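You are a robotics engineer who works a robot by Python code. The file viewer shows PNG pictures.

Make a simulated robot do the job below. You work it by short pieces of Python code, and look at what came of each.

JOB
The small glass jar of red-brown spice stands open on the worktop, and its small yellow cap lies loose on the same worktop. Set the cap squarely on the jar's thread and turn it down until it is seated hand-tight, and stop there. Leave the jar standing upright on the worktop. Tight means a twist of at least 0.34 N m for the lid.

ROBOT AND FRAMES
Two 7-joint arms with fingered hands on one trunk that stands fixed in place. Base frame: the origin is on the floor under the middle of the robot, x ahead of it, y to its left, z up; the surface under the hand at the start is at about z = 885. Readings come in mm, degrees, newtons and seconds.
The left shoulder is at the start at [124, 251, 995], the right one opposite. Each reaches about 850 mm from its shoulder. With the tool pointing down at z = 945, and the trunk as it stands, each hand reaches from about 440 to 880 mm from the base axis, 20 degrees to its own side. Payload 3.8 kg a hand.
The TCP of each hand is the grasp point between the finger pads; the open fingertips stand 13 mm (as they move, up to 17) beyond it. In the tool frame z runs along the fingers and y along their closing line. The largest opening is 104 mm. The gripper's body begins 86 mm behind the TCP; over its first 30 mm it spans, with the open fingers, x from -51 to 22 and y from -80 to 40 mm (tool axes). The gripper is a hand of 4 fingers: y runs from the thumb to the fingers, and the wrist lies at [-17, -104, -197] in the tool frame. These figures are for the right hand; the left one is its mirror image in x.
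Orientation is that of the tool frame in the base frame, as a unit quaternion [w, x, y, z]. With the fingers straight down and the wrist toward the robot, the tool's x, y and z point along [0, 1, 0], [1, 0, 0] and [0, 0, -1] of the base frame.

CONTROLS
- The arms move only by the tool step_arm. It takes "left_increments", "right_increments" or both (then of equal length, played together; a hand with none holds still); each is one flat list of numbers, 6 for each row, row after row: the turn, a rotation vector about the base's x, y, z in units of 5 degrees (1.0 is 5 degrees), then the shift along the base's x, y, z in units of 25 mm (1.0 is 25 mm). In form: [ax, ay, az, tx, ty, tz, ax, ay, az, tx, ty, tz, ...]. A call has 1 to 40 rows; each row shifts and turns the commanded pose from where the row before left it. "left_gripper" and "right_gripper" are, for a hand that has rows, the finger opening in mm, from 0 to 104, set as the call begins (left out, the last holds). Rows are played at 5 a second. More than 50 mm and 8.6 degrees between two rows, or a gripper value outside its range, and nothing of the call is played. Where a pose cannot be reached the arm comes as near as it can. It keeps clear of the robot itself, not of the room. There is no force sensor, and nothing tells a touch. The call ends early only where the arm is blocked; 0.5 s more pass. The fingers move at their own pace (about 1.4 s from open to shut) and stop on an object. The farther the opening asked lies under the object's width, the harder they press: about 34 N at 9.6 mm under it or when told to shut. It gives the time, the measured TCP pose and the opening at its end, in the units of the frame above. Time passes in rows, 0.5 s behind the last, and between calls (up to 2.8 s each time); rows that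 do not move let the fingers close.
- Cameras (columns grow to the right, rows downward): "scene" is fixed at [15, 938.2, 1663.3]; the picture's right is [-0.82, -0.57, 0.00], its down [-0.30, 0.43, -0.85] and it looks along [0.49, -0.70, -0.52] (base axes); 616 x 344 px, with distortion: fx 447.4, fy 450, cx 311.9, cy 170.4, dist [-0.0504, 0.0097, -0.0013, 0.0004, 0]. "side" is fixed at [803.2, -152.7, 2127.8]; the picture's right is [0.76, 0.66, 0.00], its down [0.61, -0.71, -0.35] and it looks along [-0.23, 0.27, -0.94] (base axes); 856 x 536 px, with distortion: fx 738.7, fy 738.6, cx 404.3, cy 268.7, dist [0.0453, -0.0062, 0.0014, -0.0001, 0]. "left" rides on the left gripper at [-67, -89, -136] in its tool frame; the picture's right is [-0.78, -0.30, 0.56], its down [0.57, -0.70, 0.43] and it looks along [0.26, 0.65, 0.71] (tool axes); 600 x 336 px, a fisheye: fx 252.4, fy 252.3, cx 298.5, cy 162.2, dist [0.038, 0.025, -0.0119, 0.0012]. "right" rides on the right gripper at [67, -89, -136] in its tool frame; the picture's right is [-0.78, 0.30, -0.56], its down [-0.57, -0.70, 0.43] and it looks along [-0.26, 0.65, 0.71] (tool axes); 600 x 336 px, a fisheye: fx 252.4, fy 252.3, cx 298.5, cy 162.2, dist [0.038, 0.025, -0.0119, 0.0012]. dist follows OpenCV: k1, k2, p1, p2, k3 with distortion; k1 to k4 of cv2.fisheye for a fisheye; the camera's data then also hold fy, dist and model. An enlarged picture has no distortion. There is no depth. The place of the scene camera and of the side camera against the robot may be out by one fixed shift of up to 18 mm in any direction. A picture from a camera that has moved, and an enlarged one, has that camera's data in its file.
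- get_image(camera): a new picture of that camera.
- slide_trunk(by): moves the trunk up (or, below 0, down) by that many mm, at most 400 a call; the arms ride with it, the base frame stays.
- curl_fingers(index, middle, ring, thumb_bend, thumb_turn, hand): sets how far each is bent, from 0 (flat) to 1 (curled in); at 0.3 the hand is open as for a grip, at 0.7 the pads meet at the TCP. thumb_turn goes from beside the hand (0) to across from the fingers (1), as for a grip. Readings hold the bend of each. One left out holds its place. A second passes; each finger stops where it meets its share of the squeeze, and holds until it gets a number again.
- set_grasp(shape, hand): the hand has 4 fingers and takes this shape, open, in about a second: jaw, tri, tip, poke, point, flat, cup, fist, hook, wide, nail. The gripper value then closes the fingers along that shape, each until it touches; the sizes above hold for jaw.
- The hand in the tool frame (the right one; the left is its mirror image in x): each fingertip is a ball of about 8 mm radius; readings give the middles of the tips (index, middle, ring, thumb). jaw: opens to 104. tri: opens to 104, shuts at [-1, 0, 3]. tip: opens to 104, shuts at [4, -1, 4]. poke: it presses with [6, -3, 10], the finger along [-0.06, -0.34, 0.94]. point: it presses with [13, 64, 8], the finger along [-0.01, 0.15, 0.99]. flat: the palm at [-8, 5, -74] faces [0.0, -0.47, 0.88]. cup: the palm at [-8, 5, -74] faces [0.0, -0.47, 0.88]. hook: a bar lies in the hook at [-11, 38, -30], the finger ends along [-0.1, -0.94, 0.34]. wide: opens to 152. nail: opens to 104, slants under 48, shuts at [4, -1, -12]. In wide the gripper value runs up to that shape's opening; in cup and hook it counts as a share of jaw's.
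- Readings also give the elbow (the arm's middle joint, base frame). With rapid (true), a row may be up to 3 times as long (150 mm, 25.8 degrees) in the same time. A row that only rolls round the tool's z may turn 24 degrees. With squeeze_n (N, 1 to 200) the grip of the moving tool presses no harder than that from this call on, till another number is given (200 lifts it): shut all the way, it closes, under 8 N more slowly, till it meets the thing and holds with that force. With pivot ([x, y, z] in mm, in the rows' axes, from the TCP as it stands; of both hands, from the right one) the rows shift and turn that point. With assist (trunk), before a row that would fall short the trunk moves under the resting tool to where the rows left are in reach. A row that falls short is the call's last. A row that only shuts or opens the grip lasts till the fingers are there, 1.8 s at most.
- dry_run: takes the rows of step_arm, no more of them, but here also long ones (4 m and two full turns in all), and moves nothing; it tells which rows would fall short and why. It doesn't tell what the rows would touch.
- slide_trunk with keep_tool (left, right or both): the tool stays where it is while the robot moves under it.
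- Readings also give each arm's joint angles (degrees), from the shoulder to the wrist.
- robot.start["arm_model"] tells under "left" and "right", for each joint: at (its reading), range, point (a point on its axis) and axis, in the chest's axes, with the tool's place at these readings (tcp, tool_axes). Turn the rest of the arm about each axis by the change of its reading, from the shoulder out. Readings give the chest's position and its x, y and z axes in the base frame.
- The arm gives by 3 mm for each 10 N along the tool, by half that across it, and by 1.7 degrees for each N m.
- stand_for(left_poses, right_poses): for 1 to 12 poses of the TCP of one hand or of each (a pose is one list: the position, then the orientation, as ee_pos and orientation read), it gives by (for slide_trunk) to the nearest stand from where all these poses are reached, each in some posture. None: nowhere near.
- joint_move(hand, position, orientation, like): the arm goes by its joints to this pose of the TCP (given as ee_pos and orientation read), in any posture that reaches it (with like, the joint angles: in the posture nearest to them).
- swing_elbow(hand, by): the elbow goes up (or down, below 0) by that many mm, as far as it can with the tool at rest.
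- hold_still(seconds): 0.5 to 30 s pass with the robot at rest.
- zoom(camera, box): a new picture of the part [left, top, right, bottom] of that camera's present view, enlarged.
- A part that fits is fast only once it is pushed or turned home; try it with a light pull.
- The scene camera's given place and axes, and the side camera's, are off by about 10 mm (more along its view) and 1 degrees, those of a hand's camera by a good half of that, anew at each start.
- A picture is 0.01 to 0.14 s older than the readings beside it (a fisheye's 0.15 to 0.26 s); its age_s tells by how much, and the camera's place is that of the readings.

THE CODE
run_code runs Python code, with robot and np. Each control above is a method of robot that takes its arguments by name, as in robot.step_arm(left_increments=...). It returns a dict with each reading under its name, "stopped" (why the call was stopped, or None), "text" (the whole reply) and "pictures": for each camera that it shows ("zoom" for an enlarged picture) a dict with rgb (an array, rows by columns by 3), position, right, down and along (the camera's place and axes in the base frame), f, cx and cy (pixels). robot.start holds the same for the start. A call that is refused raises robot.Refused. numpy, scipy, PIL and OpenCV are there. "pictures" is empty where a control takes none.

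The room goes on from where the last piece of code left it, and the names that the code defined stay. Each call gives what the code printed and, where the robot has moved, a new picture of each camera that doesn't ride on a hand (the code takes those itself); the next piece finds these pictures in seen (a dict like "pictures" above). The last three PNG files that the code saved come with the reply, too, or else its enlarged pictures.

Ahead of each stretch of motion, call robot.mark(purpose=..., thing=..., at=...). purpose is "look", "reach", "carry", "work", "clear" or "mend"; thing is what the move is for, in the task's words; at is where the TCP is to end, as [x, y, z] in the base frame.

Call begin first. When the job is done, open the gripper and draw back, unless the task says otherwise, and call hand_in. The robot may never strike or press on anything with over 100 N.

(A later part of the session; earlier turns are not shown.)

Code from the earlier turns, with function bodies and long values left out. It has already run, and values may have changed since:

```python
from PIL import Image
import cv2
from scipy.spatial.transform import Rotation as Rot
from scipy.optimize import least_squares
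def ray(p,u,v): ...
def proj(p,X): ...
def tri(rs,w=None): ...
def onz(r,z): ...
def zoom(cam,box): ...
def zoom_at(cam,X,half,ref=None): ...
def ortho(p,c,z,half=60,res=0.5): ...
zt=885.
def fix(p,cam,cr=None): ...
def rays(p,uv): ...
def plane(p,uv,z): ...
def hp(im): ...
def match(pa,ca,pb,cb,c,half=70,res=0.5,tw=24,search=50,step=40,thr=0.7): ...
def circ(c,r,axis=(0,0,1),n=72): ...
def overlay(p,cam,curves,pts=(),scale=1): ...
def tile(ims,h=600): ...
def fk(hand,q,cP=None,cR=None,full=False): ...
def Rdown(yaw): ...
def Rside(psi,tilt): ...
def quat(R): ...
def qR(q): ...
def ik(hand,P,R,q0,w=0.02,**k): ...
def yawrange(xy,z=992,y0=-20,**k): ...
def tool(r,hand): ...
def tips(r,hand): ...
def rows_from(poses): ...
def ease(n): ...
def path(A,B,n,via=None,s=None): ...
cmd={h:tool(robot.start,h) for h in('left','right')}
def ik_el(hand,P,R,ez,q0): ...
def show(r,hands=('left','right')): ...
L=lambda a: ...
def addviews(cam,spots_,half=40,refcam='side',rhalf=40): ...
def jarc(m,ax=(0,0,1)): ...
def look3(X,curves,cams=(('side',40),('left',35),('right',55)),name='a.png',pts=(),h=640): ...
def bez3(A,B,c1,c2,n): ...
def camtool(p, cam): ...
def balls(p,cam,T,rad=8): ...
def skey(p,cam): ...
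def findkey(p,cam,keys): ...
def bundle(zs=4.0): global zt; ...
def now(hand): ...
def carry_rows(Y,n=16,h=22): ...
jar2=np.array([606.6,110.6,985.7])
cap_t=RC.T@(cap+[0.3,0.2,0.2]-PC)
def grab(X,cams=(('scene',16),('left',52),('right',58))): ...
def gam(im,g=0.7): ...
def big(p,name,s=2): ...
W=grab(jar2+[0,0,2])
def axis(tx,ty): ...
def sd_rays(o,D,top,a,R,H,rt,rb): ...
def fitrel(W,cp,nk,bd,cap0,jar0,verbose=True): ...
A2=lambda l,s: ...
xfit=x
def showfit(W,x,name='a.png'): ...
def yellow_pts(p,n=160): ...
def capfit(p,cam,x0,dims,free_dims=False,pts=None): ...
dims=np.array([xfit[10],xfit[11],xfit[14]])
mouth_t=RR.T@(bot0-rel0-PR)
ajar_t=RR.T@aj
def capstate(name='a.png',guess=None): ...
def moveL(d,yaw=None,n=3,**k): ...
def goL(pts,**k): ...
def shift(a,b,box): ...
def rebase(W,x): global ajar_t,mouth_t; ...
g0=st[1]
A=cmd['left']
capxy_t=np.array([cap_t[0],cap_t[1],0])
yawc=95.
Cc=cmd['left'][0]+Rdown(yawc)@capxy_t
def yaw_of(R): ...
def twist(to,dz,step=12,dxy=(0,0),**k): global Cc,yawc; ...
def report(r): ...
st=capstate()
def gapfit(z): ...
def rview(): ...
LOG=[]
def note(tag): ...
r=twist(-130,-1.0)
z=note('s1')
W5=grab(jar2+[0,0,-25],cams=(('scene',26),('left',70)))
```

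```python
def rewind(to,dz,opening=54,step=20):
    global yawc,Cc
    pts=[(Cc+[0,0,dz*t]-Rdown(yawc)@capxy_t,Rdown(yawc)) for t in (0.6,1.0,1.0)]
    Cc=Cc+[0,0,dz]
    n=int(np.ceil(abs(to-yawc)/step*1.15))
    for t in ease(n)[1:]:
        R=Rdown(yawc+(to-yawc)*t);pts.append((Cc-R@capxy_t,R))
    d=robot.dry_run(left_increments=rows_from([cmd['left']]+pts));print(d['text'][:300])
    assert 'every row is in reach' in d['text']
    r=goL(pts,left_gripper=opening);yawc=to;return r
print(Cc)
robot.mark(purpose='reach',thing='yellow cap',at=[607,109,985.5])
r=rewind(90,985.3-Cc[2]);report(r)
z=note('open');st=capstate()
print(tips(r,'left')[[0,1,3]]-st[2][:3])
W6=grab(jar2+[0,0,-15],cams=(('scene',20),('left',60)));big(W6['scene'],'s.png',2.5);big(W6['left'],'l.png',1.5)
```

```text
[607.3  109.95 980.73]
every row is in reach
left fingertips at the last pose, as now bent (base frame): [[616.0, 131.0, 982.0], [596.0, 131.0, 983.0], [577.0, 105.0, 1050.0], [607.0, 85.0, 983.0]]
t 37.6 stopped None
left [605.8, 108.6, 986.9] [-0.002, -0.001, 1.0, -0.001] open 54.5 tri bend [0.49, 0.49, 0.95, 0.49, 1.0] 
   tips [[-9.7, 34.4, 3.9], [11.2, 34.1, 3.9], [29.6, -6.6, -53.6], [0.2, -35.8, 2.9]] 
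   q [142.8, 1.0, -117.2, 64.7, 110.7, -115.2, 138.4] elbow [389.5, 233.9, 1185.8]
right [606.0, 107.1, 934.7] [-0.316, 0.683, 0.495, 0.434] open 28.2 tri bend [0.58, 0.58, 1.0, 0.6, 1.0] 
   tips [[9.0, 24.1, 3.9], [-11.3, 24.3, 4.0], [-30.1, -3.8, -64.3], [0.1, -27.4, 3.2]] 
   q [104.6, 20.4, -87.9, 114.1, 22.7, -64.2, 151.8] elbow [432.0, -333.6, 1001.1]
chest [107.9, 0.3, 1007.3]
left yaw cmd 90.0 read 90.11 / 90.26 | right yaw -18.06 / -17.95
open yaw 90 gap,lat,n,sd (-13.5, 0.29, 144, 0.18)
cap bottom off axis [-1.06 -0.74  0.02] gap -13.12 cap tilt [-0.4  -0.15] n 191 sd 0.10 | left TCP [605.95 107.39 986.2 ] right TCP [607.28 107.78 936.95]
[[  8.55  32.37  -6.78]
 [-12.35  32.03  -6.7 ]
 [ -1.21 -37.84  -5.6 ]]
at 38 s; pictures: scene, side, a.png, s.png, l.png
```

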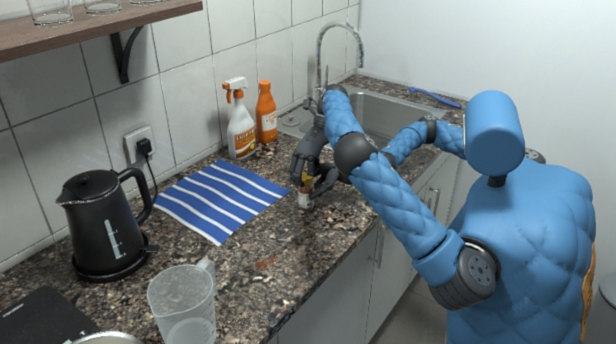

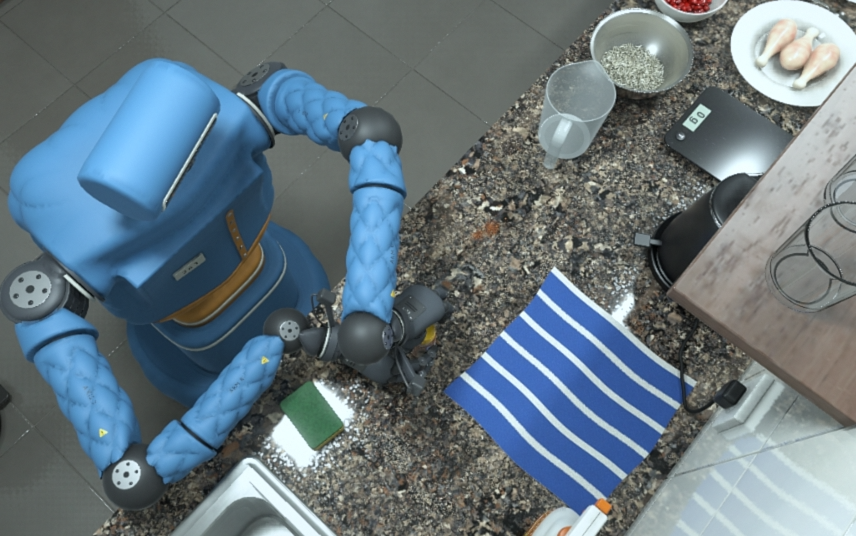

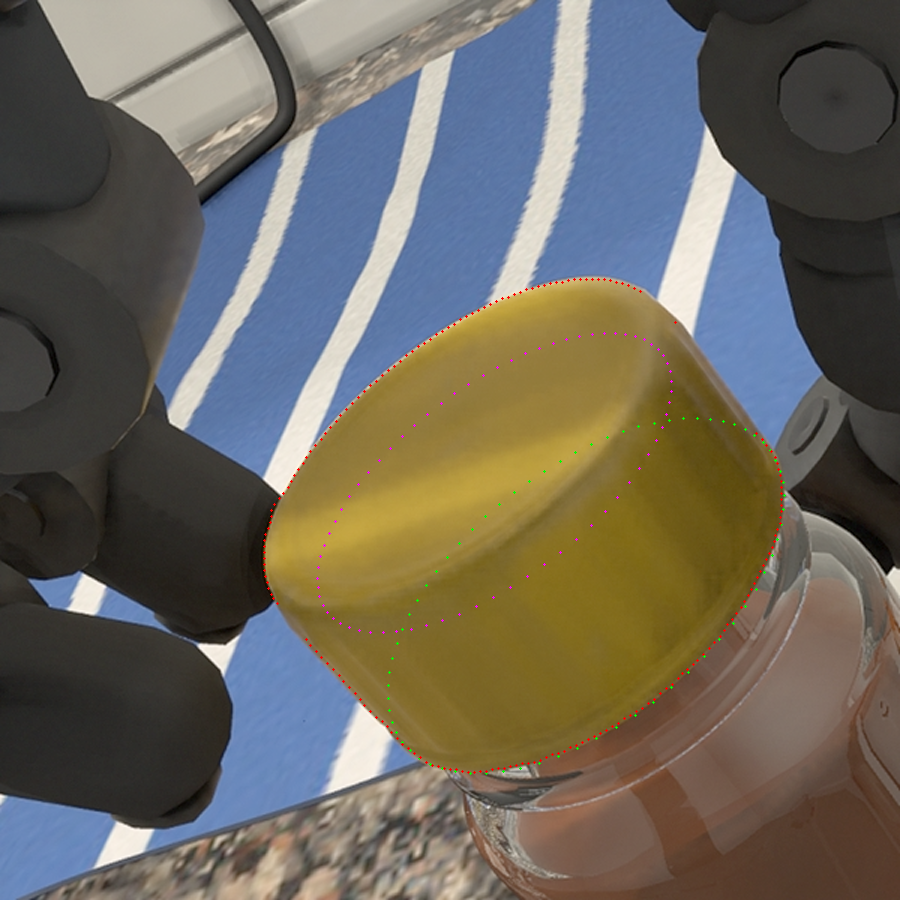

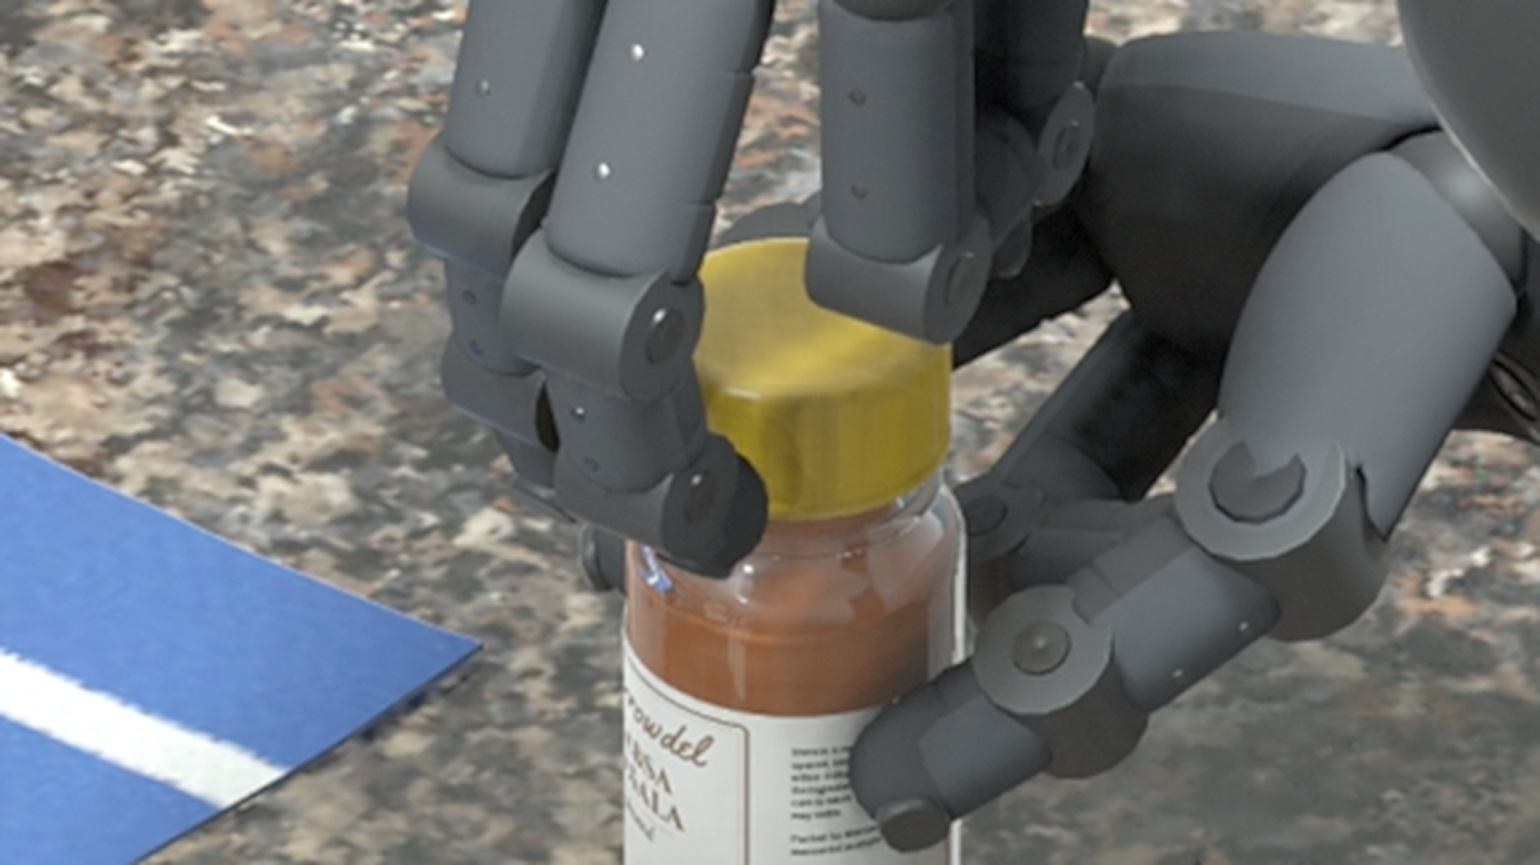

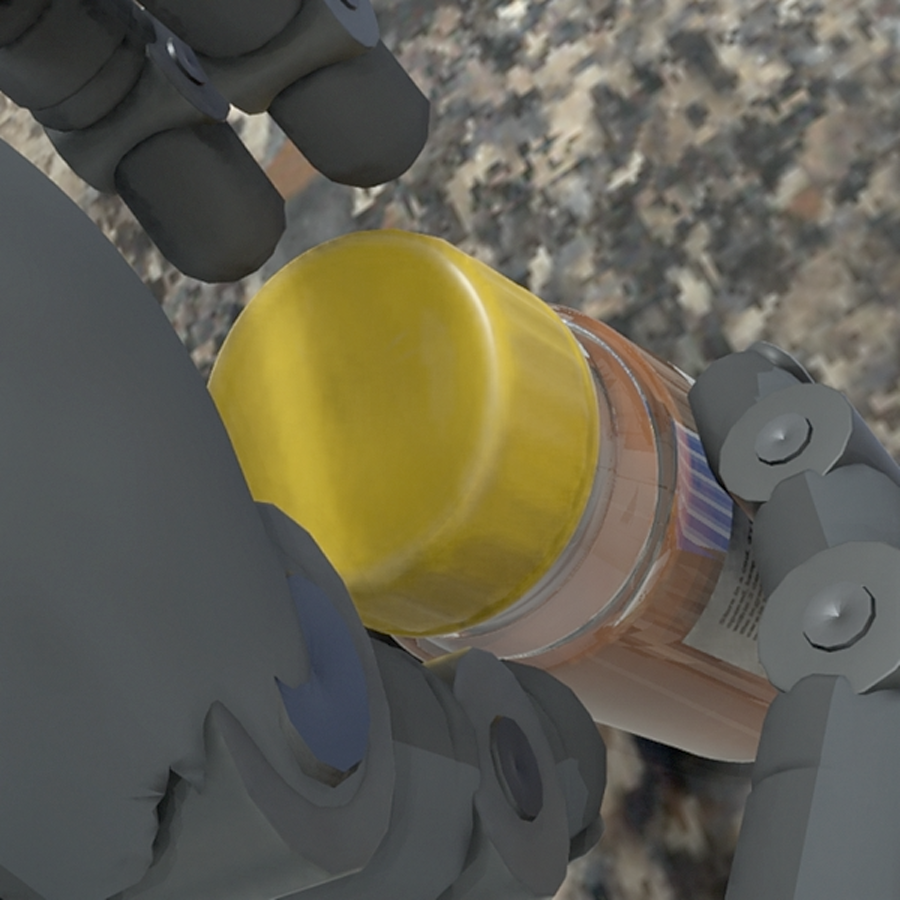

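```python
xl,pts,sd=capfit(W6['left'],'left',np.r_[st[2][:3],0,0],dims);Pl,Rl=camtool(W6['left'],'left')
print('cap top in left tool',Rl.T@(xl[:3]-Pl),xl[3:],len(pts),sd)
xl0,pts,sd=capfit(W['left'],'left',xfit[:5],dims);Pl0,Rl0=camtool(W['left'],'left')
print('first grip',Rl0.T@(xl0[:3]-Pl0),xl0[3:],len(pts),sd)
pr_=robot.get_image(camera='right')['pictures']['right']
Image.fromarray(cv2.resize(pr_['rgb'],None,fx=2,fy=2)).save('a.png')
```

```text
cap top in left tool [ 1.58  0.53 -2.09] [-0.79 -2.52] 136 0.10715392463641858
first grip [ 0.92  1.36 -2.27] [ 2.64 -4.92] 171 0.0930862038182325
at 38 s; pictures: a.png
```

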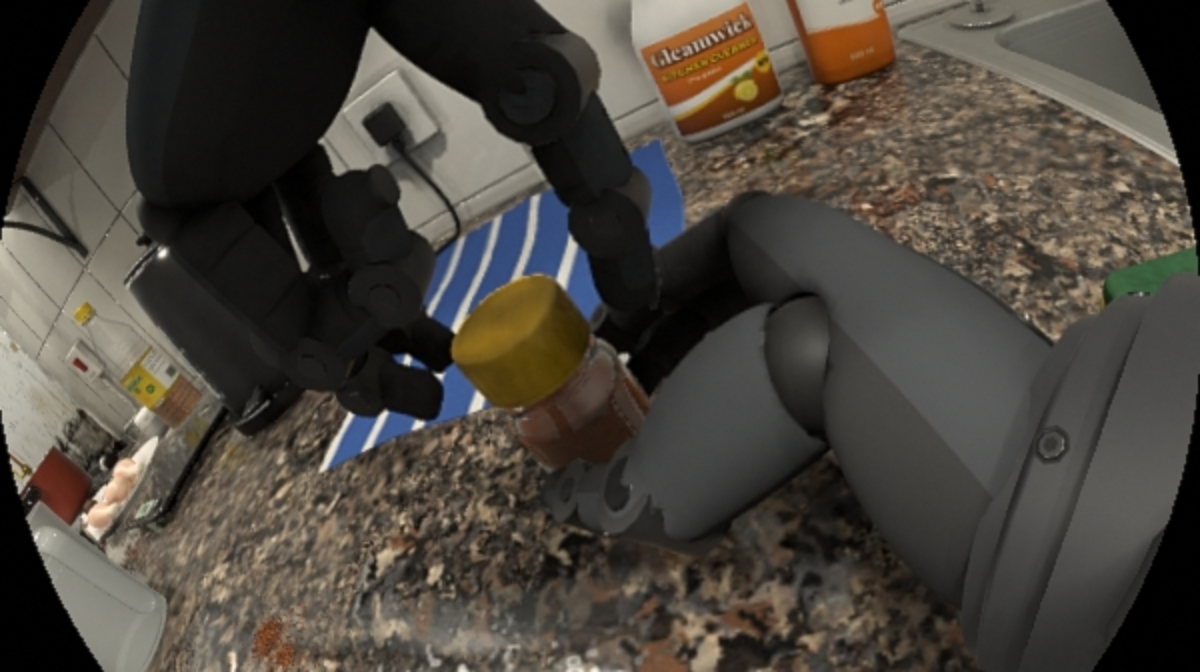

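```python
GB=[[195,255,275,330],[105,245,175,315],[420,50,500,110],[345,275,425,333],[470,75,545,135]]
def gshot(): return [zoom('right',b) for b in GB]
GREF=gshot();GP=camtool(GREF[0],'right')
def gauge(cur=None):
    cur=gshot() if cur is None else cur
    X=[];Dc=[]
    for a,b in zip(GREF,cur):
        A_,B_=[np.clip(128+40*hp(z['rgb'])/hp(z['rgb']).std(),0,255).astype(np.uint8) for z in (a,b)]
        f=cv2.goodFeaturesToTrack(A_,60,0.05,25)
        g,s_,e=cv2.calcOpticalFlowPyrLK(A_,B_,f,None,winSize=(41,41),maxLevel=4)
        k=(s_[:,0]==1)&(e[:,0]<22);f=f[k,0];g=g[k,0]
        if len(f)<5: continue
        X.append(plane(fix(a,'right'),f,zt))
        q=fix(a,'right');q.update(cx=b['cx'],cy=b['cy'],f=b['f']);Dc.append(rays(q,g))
    X=np.vstack(X);Dc=np.vstack(Dc);o=fix(GREF[0],'right')['position'];c=GP[0]
    def f(x):
        Rm=Rot.from_rotvec(np.radians(x[:3])).as_matrix();o2=c+Rm@(o-c)+x[3:]
        v=X-o2;v/=np.linalg.norm(v,axis=1,keepdims=True)
        return (np.cross(v,Dc@Rm.T)*2000).ravel()
    s=least_squares(f,np.zeros(6),loss='cauchy',f_scale=0.7)
    print('right hand give: rot',s.x[:3],'shift',s.x[3:],'n',len(X),'res %.2f'%np.median(np.abs(s.fun)),'-> twist %.2f N m'%(-s.x[2]/1.7))
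    return s.x
gauge()
robot.mark(purpose='work',thing='yellow cap',at=[607,109,983])
Cc=Cc+[-0.7,-0.7,-1.0]
r=goL([(Cc-Rdown(yawc)@capxy_t,Rdown(yawc))]*5,left_gripper=0,squeeze_n=18);report(r);gauge();note('grip2')
r=twist(42,-1.5);report(r);gauge();z=note('s2a');big(z,'r.png',1.5)
```

```text
right hand give: rot [-0.  0. -0.] shift [0. 0. 0.] n 300 res 0.00 -> twist 0.00 N m
t 39.1 stopped None
left [605.3, 109.7, 985.9] [-0.003, 0.002, 1.0, -0.002] open 32.8 tri bend [0.58, 0.58, 0.97, 0.57, 1.0] 
   tips [[-8.7, 24.2, 4.2], [11.2, 24.3, 4.1], [29.9, -7.2, -56.5], [-0.5, -24.0, 3.3]] 
   q [142.7, 1.2, -117.2, 65.1, 110.5, -115.0, 138.4] elbow [389.0, 231.7, 1183.8]
right [607.1, 107.2, 936.5] [-0.316, 0.683, 0.495, 0.434] open 28.2 tri bend [0.58, 0.58, 1.0, 0.6, 1.0] 
   tips [[9.0, 24.1, 3.9], [-11.3, 24.3, 4.0], [-30.1, -3.8, -64.3], [0.1, -27.4, 3.2]] 
   q [104.6, 20.4, -87.8, 114.1, 22.7, -64.1, 151.8] elbow [432.0, -333.6, 1001.1]
chest [108.0, 0.2, 1007.2]
left yaw cmd 90.0 read 89.77 / 89.88 | right yaw -18.06 / -17.95
right hand give: rot [-0.01 -0.01  0.  ] shift [ 0.01 -0.21  0.01] n 296 res 0.02 -> twist -0.00 N m
grip2 yaw 90 gap,lat,n,sd (-13.48, 0.34, 144, 0.15)
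t 40.4 stopped None
left [603.8, 109.3, 984.7] [-0.002, 0.402, 0.916, 0.002] open 31.5 tri bend [0.58, 0.6, 1.0, 0.58, 0.98] 
   tips [[-8.7, 24.2, 4.2], [11.5, 21.6, 3.2], [29.5, -5.4, -63.5], [-4.6, -24.2, 2.5]] 
   q [148.8, 15.2, -113.1, 91.7, 95.8, -93.8, 108.7] elbow [362.7, 310.0, 1208.2]
right [607.2, 105.2, 935.4] [-0.312, 0.686, 0.492, 0.437] open 28.6 tri bend [0.58, 0.59, 1.0, 0.6, 1.0] 
   tips [[9.0, 24.1, 3.9], [-9.8, 23.1, 3.2], [-30.1, -3.8, -64.3], [0.3, -28.2, 3.0]] 
   q [105.0, 20.3, -87.7, 114.4, 22.7, -65.2, 152.0] elbow [436.9, -335.5, 996.0]
chest [108.6, -0.3, 1003.8]
left yaw cmd 42.0 read 42.61 / 42.74 | right yaw -18.77 / -18.56
right hand give: rot [-0.14 -0.11 -0.53] shift [ 0.5  -0.91 -0.38] n 264 res 0.04 -> twist 0.31 N m
s2a yaw 42 gap,lat,n,sd (-13.88, 0.24, 107, 0.14)
at 40 s; pictures: scene, side, r.png
```

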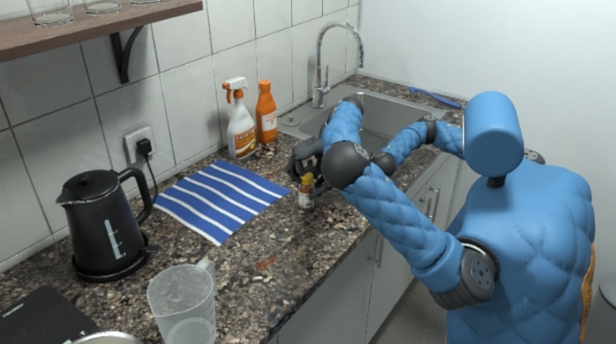

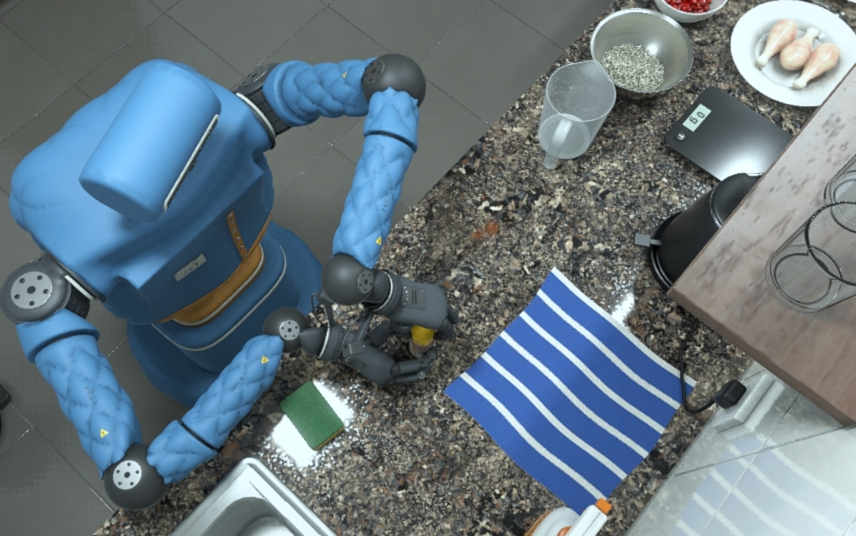

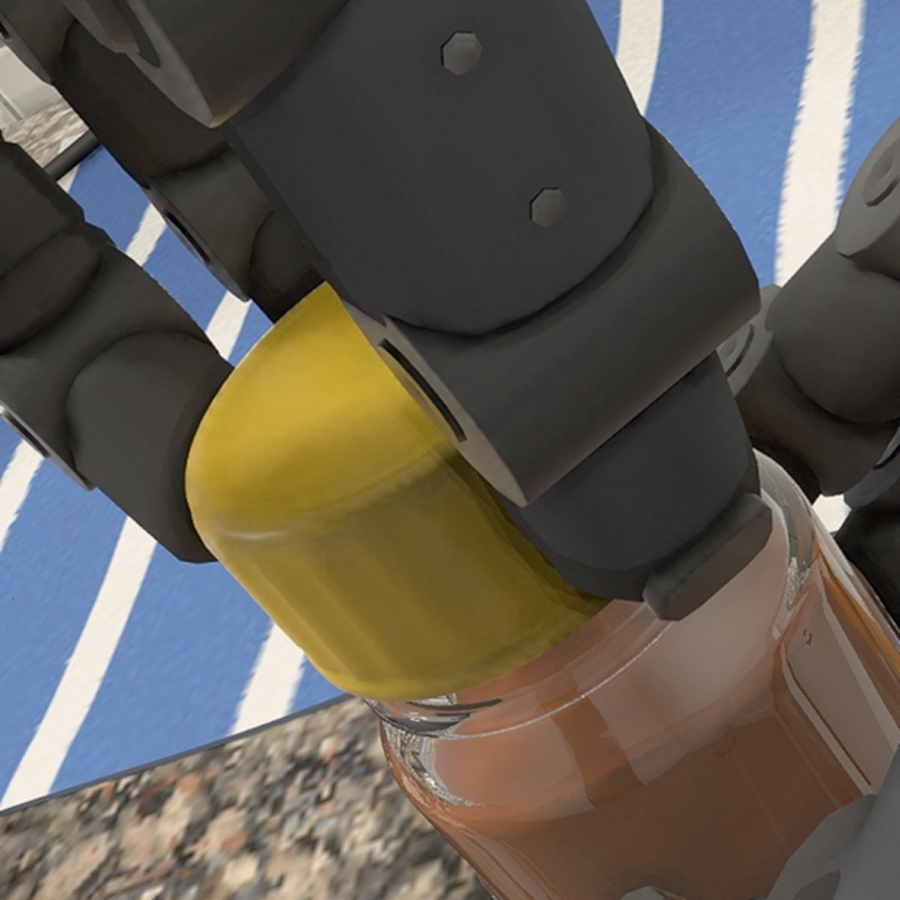

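```python
def views(tag):
    a=zoom('left',[255,160,385,290]);b=zoom('scene',[283,160,333,215]);c=zoom('side',[398,318,448,368])
    cr=lambda im:im[:,(im.shape[1]-im.shape[0])//2:(im.shape[1]+im.shape[0])//2]
    Image.fromarray(tile([gam(a['rgb']),gam(cr(b['rgb'])),gam(cr(c['rgb']))],640)).save(tag+'.png');return a,b,c
VA=views('va')
```

```text
at 40 s; pictures: va.png
```

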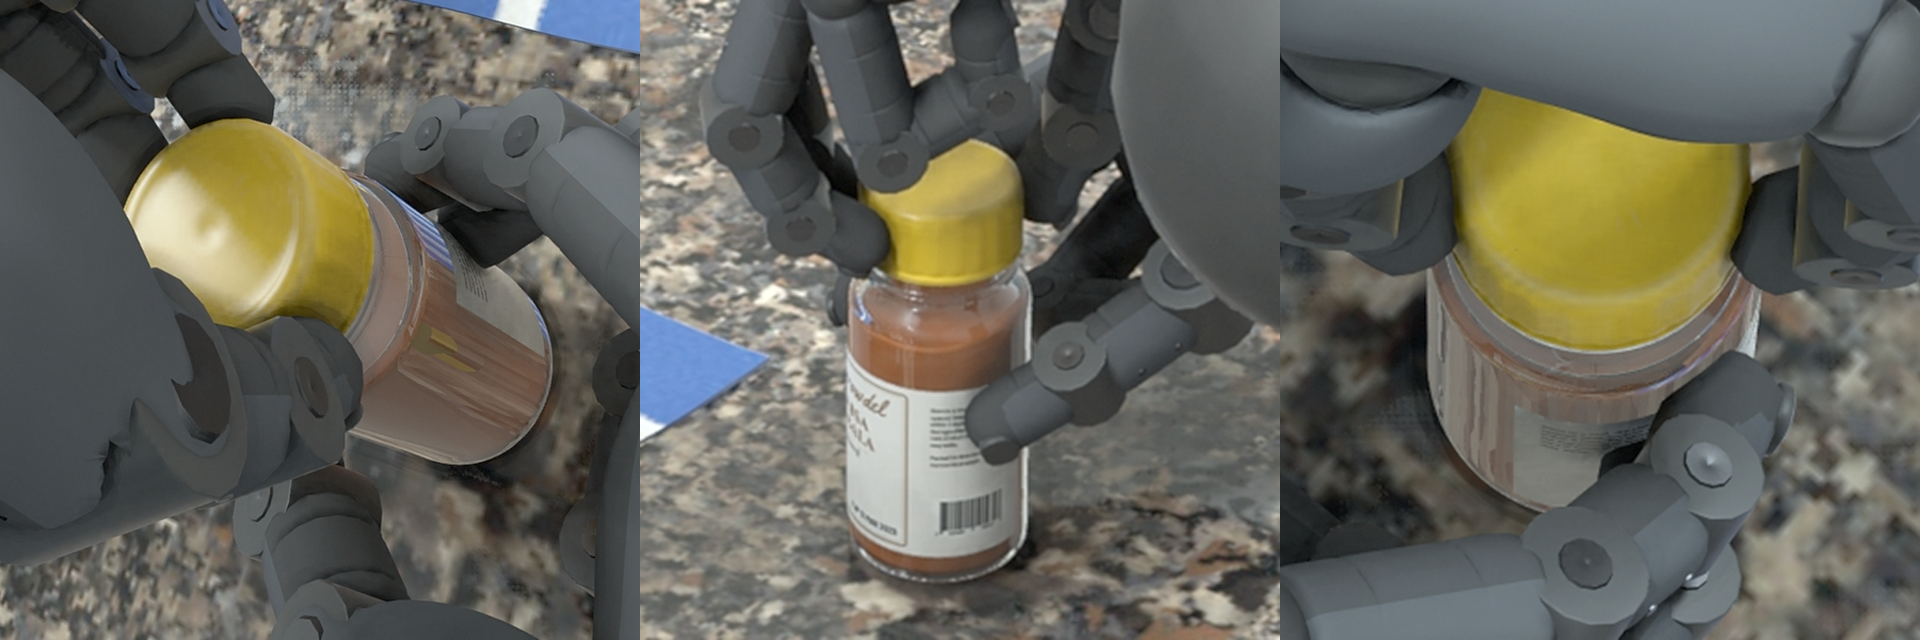

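```python
robot.mark(purpose='work',thing='yellow cap',at=L(Cc))
pts=[(Cc-Rdown(y)@capxy_t,Rdown(y)) for y in (42,42,39,36,34)]
r=goL(pts,left_gripper=0,squeeze_n=28);yawc=34.
report(r);gauge();z=note('s2b');VB=views('vb')
```

```text
t 41.9 stopped None
left [603.9, 109.9, 984.2] [-0.001, 0.461, 0.887, 0.003] open 27.3 tri bend [0.58, 0.6, 1.0, 0.6, 0.99] 
   tips [[-8.4, 22.8, 4.2], [11.5, 21.6, 3.2], [29.7, -4.0, -63.4], [-2.8, -23.5, 3.0]] 
   q [148.6, 18.0, -111.9, 94.9, 93.3, -90.6, 103.4] elbow [360.6, 325.5, 1205.0]
right [607.7, 106.3, 935.2] [-0.311, 0.686, 0.491, 0.437] open 28.3 tri bend [0.58, 0.59, 1.0, 0.6, 1.0] 
   tips [[8.2, 22.8, 3.2], [-9.8, 23.1, 3.2], [-30.1, -3.8, -64.3], [0.3, -28.2, 3.0]] 
   q [105.0, 20.1, -87.7, 114.4, 22.6, -65.5, 152.1] elbow [435.8, -337.4, 997.2]
chest [108.5, -0.2, 1003.9]
left yaw cmd 34.0 read 35.07 / 35.25 | right yaw -18.90 / -18.68
right hand give: rot [-0.13 -0.13 -0.79] shift [ 0.4  -0.63 -0.43] n 267 res 0.05 -> twist 0.47 N m
s2b yaw 34.0 gap,lat,n,sd (-13.74, 0.42, 136, 0.14)
at 42 s; pictures: scene, side, vb.png
```

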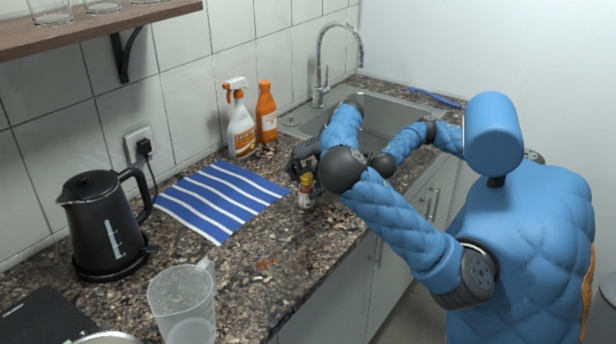

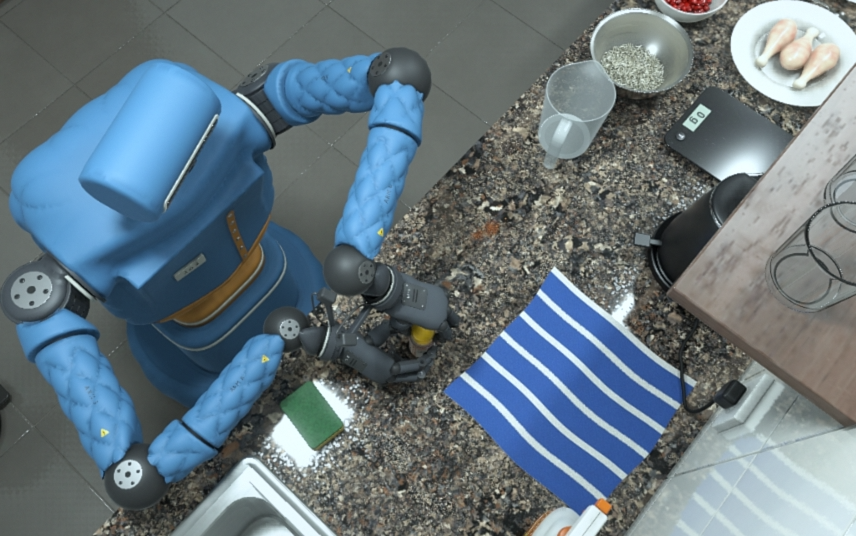

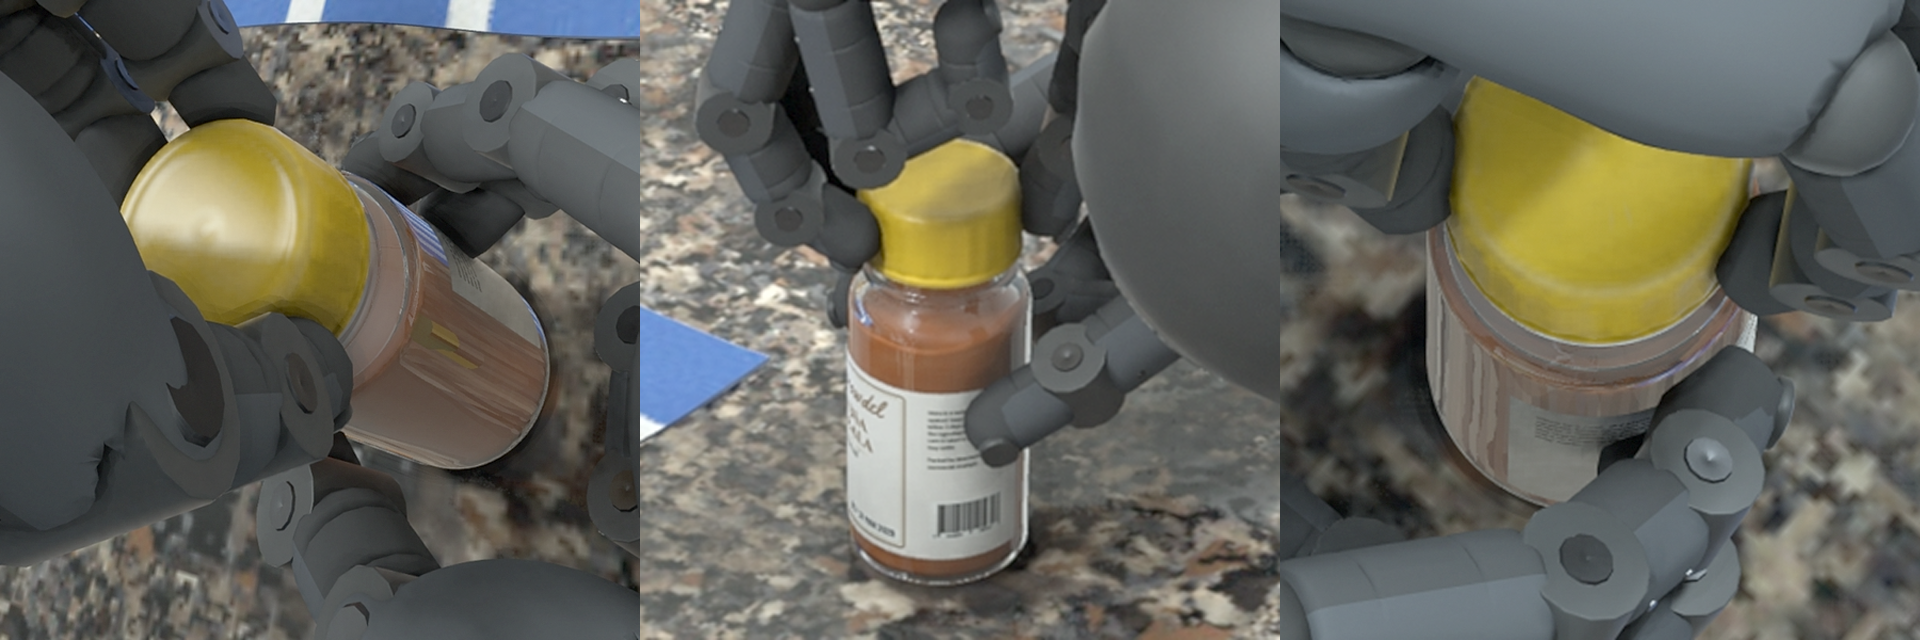

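```python
A=cmd['left'];B=(np.array([545,290,1110.]),Rdown(10))
pts=[(A[0]+[0,0,d],A[1]) for d in (0.8,1.5,2)]
pts+=bez3(pts[-1],B,A[0]+[0,0,110],B[0]+[20,-70,0],10)[1:]
d=robot.dry_run(left_increments=rows_from([A]+pts));print(d['text'][:200])
assert 'every row is in reach' in d['text']
robot.mark(purpose='clear',thing='yellow cap',at=L(B[0]))
r=goL(pts,left_gripper=70);show(r);gauge();z=note('released');st=capstate()
VC2=grab(jar2+[0,0,-42],cams=(('scene',26),('side',26),('left',45)))
cr=lambda im:im[:,(im.shape[1]-im.shape[0])//2:(im.shape[1]+im.shape[0])//2]
Image.fromarray(tile([cr(VC2[c]['rgb']) for c in VC2],640)).save('b.png')
```

```text
every row is in reach
left fingertips at the last pose, as now bent (base frame): [[568.0, 285.0, 1107.0], [562.0, 304.0, 1108.0], [534.0, 319.0, 1175.0], [521.0, 283.0, 1108.0]]
t 46.9 stopped None
left [543.5, 289.4, 1110.8] [0.001, 0.641, 0.767, 0.001] open 70.0 tri bend [0.43, 0.43, 0.95, 0.44, 0.99] 
   tips [[-10.5, 41.7, 4.0], [11.8, 43.3, 4.0], [29.2, -7.0, -53.9], [-0.2, -44.4, 2.9]] 
   q [154.9, 52.9, -95.9, 101.7, 93.9, -96.9, 56.3] elbow [266.2, 489.7, 1162.2]
right [606.1, 107.8, 935.3] [-0.315, 0.683, 0.496, 0.433] open 28.2 tri bend [0.58, 0.58, 1.0, 0.6, 1.0] 
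   tips [[9.0, 23.2, 3.8], [-11.0, 23.6, 3.5], [-30.1, -3.8, -64.3], [0.4, -28.9, 3.0]] 
   q [104.5, 20.4, -87.9, 113.9, 22.7, -64.0, 151.7] elbow [431.2, -334.4, 996.6]
chest [105.5, 1.5, 1006.2]
right hand give: rot [-0.13  0.02  0.02] shift [-0.07  0.55 -0.06] n 293 res 0.03 -> twist -0.01 N m
released yaw 34.0 gap,lat,n,sd (-13.96, 0.51, 106, 0.12)
cap bottom off axis [-45.07 -35.44   0.87] gap 12.88 cap tilt [30.66 22.05] n 82 sd 0.14 | left TCP [ 541.97  289.9  1109.69] right TCP [606.98 108.16 937.29]
at 47 s; pictures: scene, side, a.png, b.png
```

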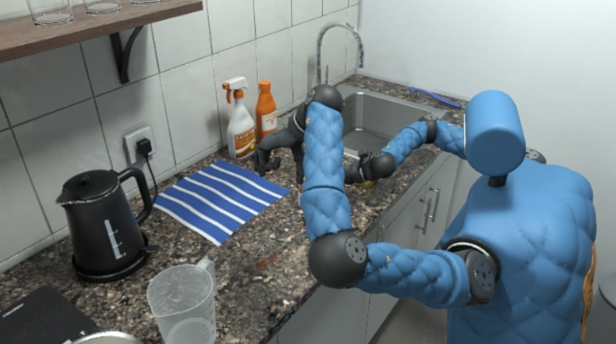

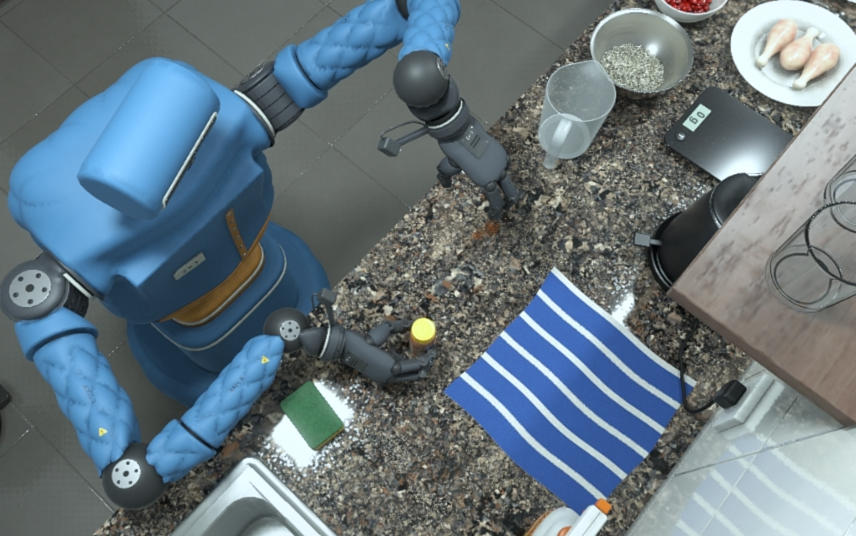

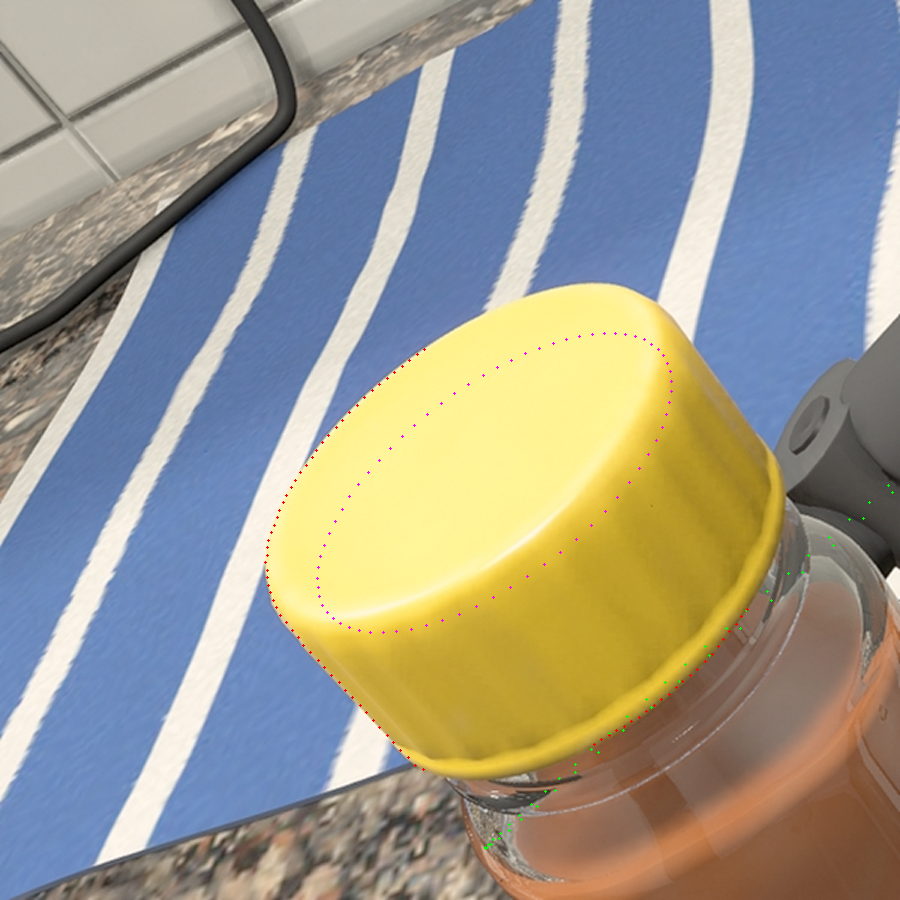

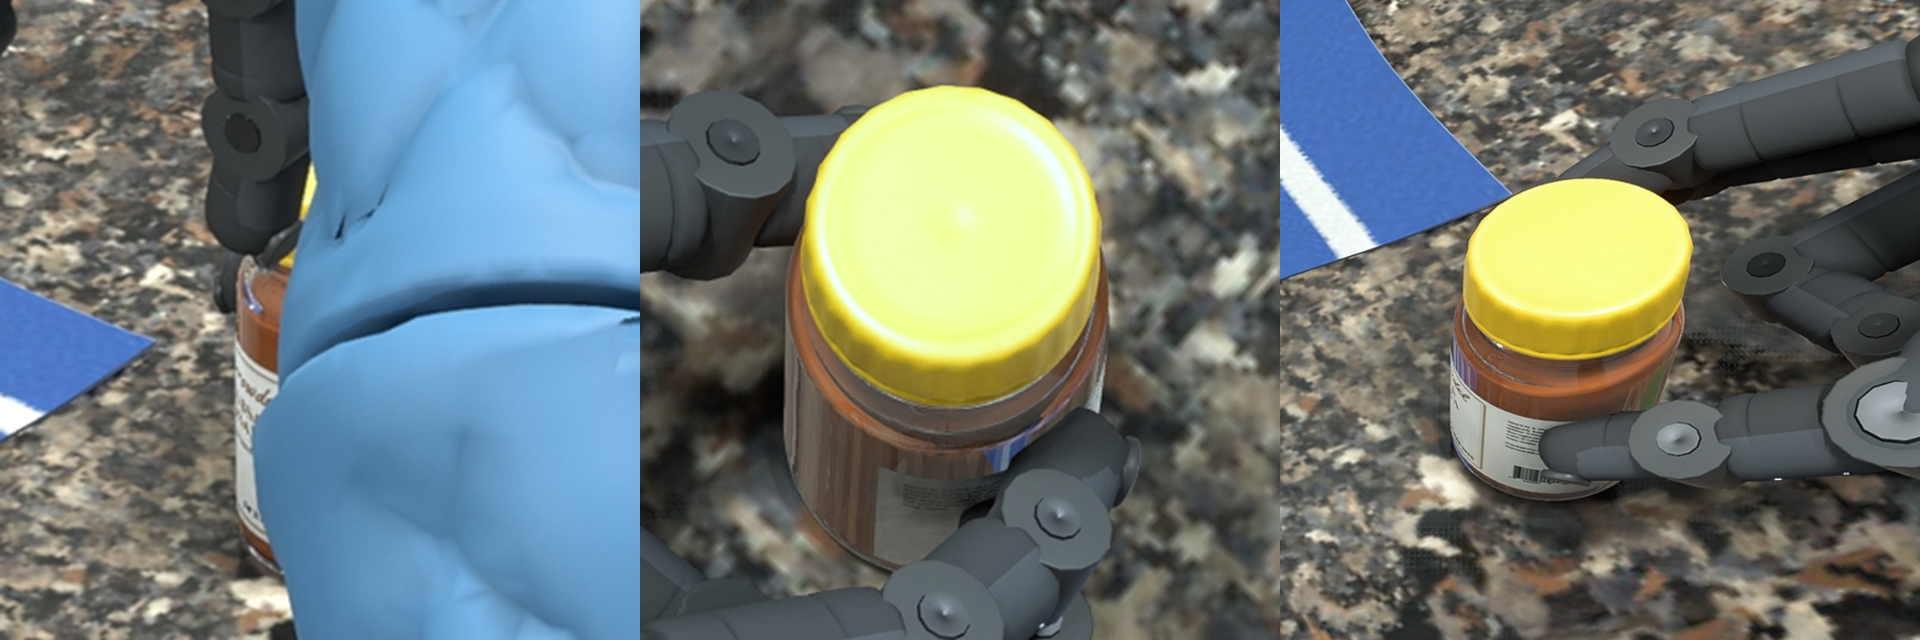

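```python
A=cmd['right'];zr=A[1][:,2]
B=(A[0]-zr*95+[10,-10,55],A[1])
pts=[(A[0]+[0,0,d],A[1]) for d in (0.7,1.2,1.5,1.5)]
pts+=path(pts[-1],B,7,via=A[0]-zr*70)[1:]
rows=rows_from([A]+pts)
d=robot.dry_run(right_increments=rows);print(d['text'][:200])
assert 'every row is in reach' in d['text']
robot.mark(purpose='clear',thing='spice jar',at=L(B[0]))
r=robot.step_arm(right_increments=rows,right_gripper=80);cmd['right']=B;show(r)
VE=grab(np.array([606,110,940.]),cams=(('side',30),('left',45),('right',50)))
Image.fromarray(tile([cr(VE[c]['rgb']) for c in VE],640)).save('b.png')
xe,pts_,sd=capfit(VE['right'],'right',np.array([606,110,989,0,0.]),dims);print('cap top, tilt',xe,len(pts_),sd)
s0=robot.start['pictures']['side']['rgb'];s1=robot.get_image(camera='side')['pictures']['side']['rgb']
Image.fromarray(np.hstack([s0,s1])).save('c.png')
```

```text
every row is in reach
right fingertips at the last pose, as now bent (base frame): [[614.0, 16.0, 1036.0], [612.0, 8.0, 1018.0], [564.0, -50.0, 1030.0], [564.0, 27.0, 1029.0]]
t 50.8 stopped None
left [544.0, 288.8, 1110.5] [0.001, 0.641, 0.767, 0.001] open 70.0 tri bend [0.43, 0.43, 0.95, 0.44, 0.99] 
   tips [[-10.5, 41.7, 4.0], [11.8, 43.3, 4.0], [29.2, -7.0, -53.9], [-0.2, -44.4, 2.9]] 
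   q [154.7, 52.9, -95.9, 101.7, 93.8, -96.8, 56.3] elbow [266.2, 489.7, 1162.2]
right [589.8, 16.4, 1030.7] [-0.315, 0.683, 0.496, 0.433] open 79.1 tri bend [0.39, 0.39, 0.95, 0.4, 0.99] 
   tips [[10.9, 47.8, 4.5], [-11.4, 48.5, 3.5], [-29.4, -7.4, -54.1], [-0.3, -48.9, 3.4]] 
   q [114.9, 36.9, -80.6, 123.9, 41.9, -62.1, 143.1] elbow [390.7, -418.8, 1053.3]
chest [105.5, 1.2, 1006.7]
cap top, tilt [606.36 109.68 989.37   1.72  -0.31] 172 0.10953606025153555
at 51 s; pictures: scene, side, b.png, c.png
```

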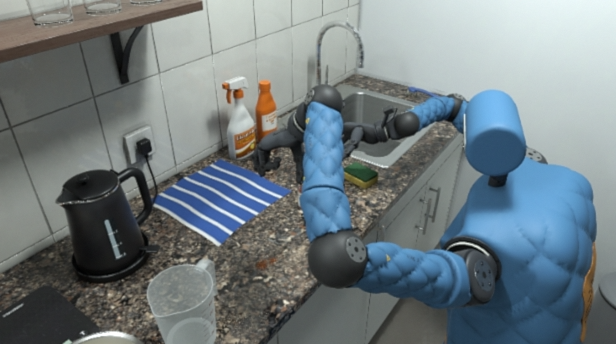

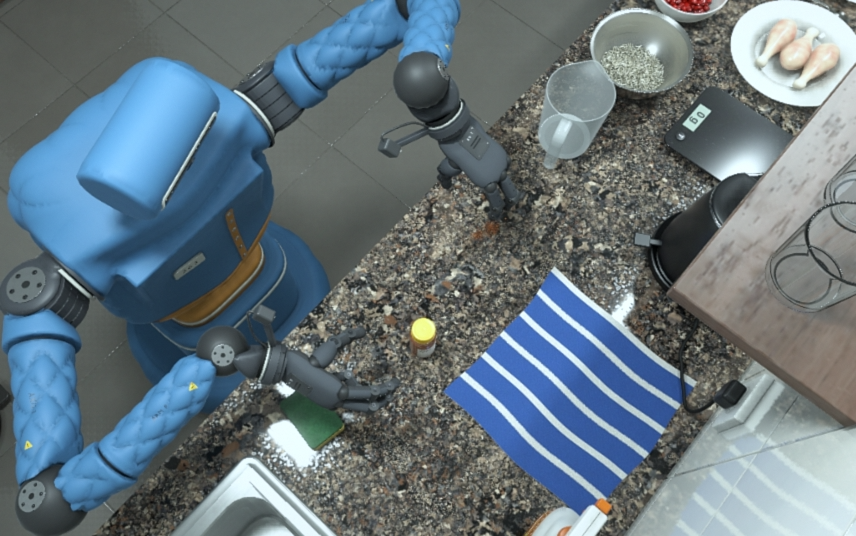

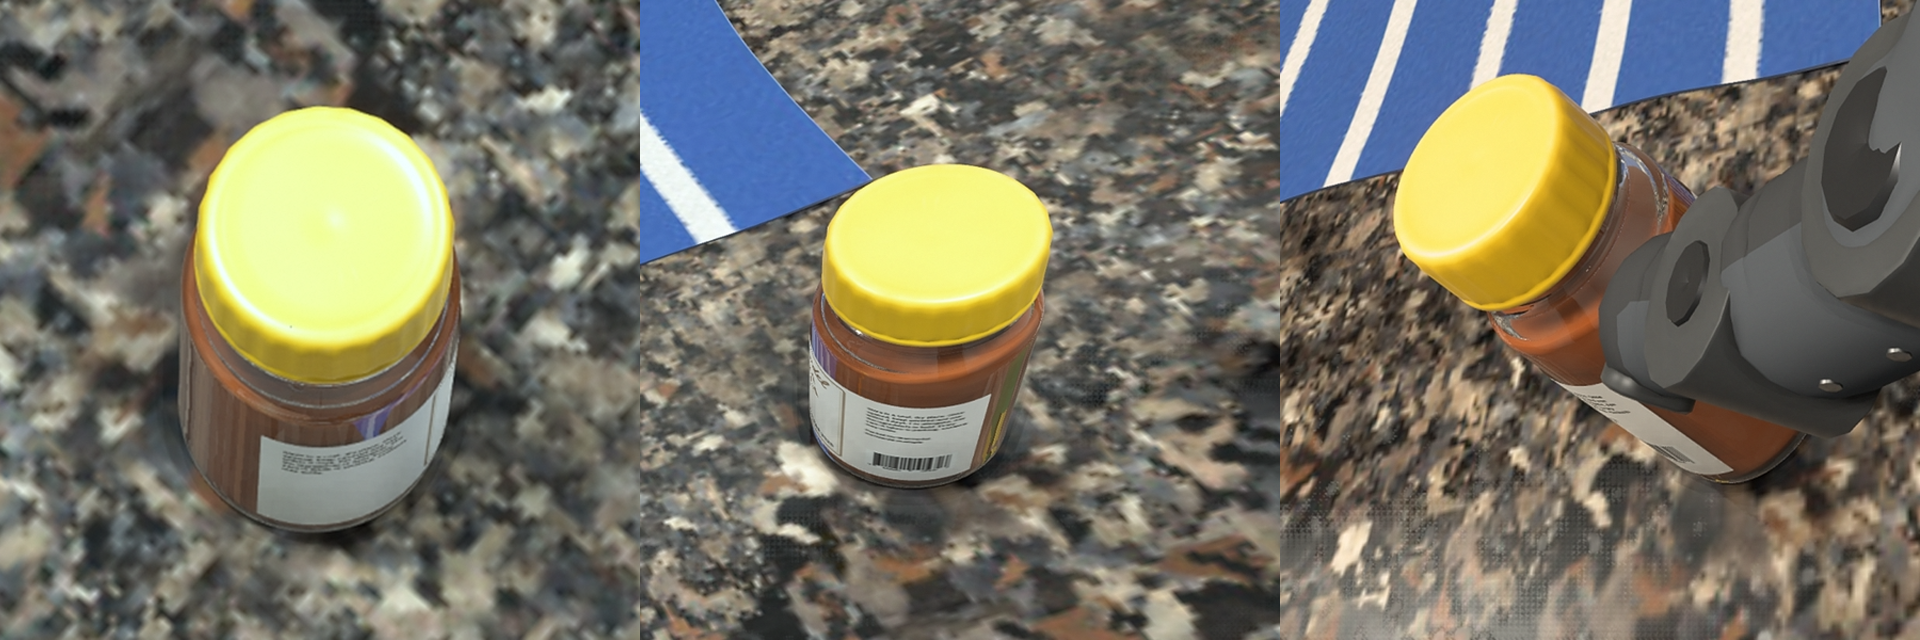

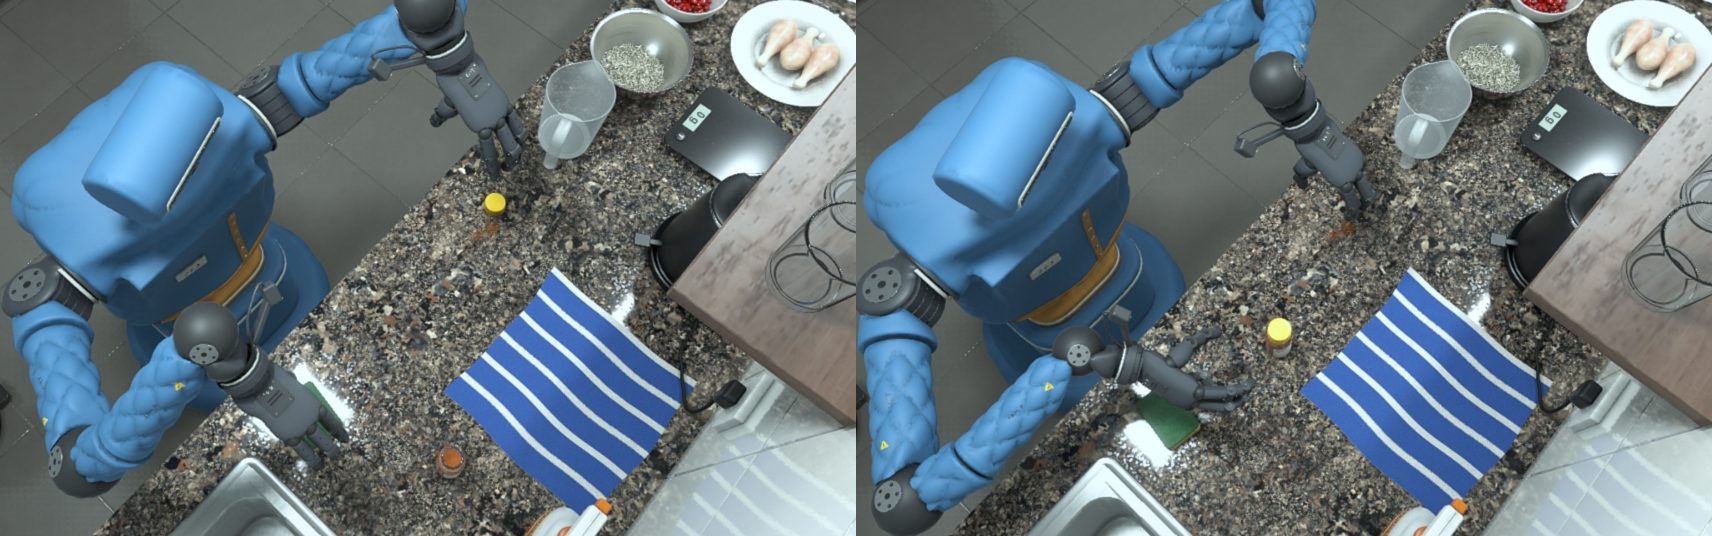

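Request:
hand_in()

```text
Handed in.
```

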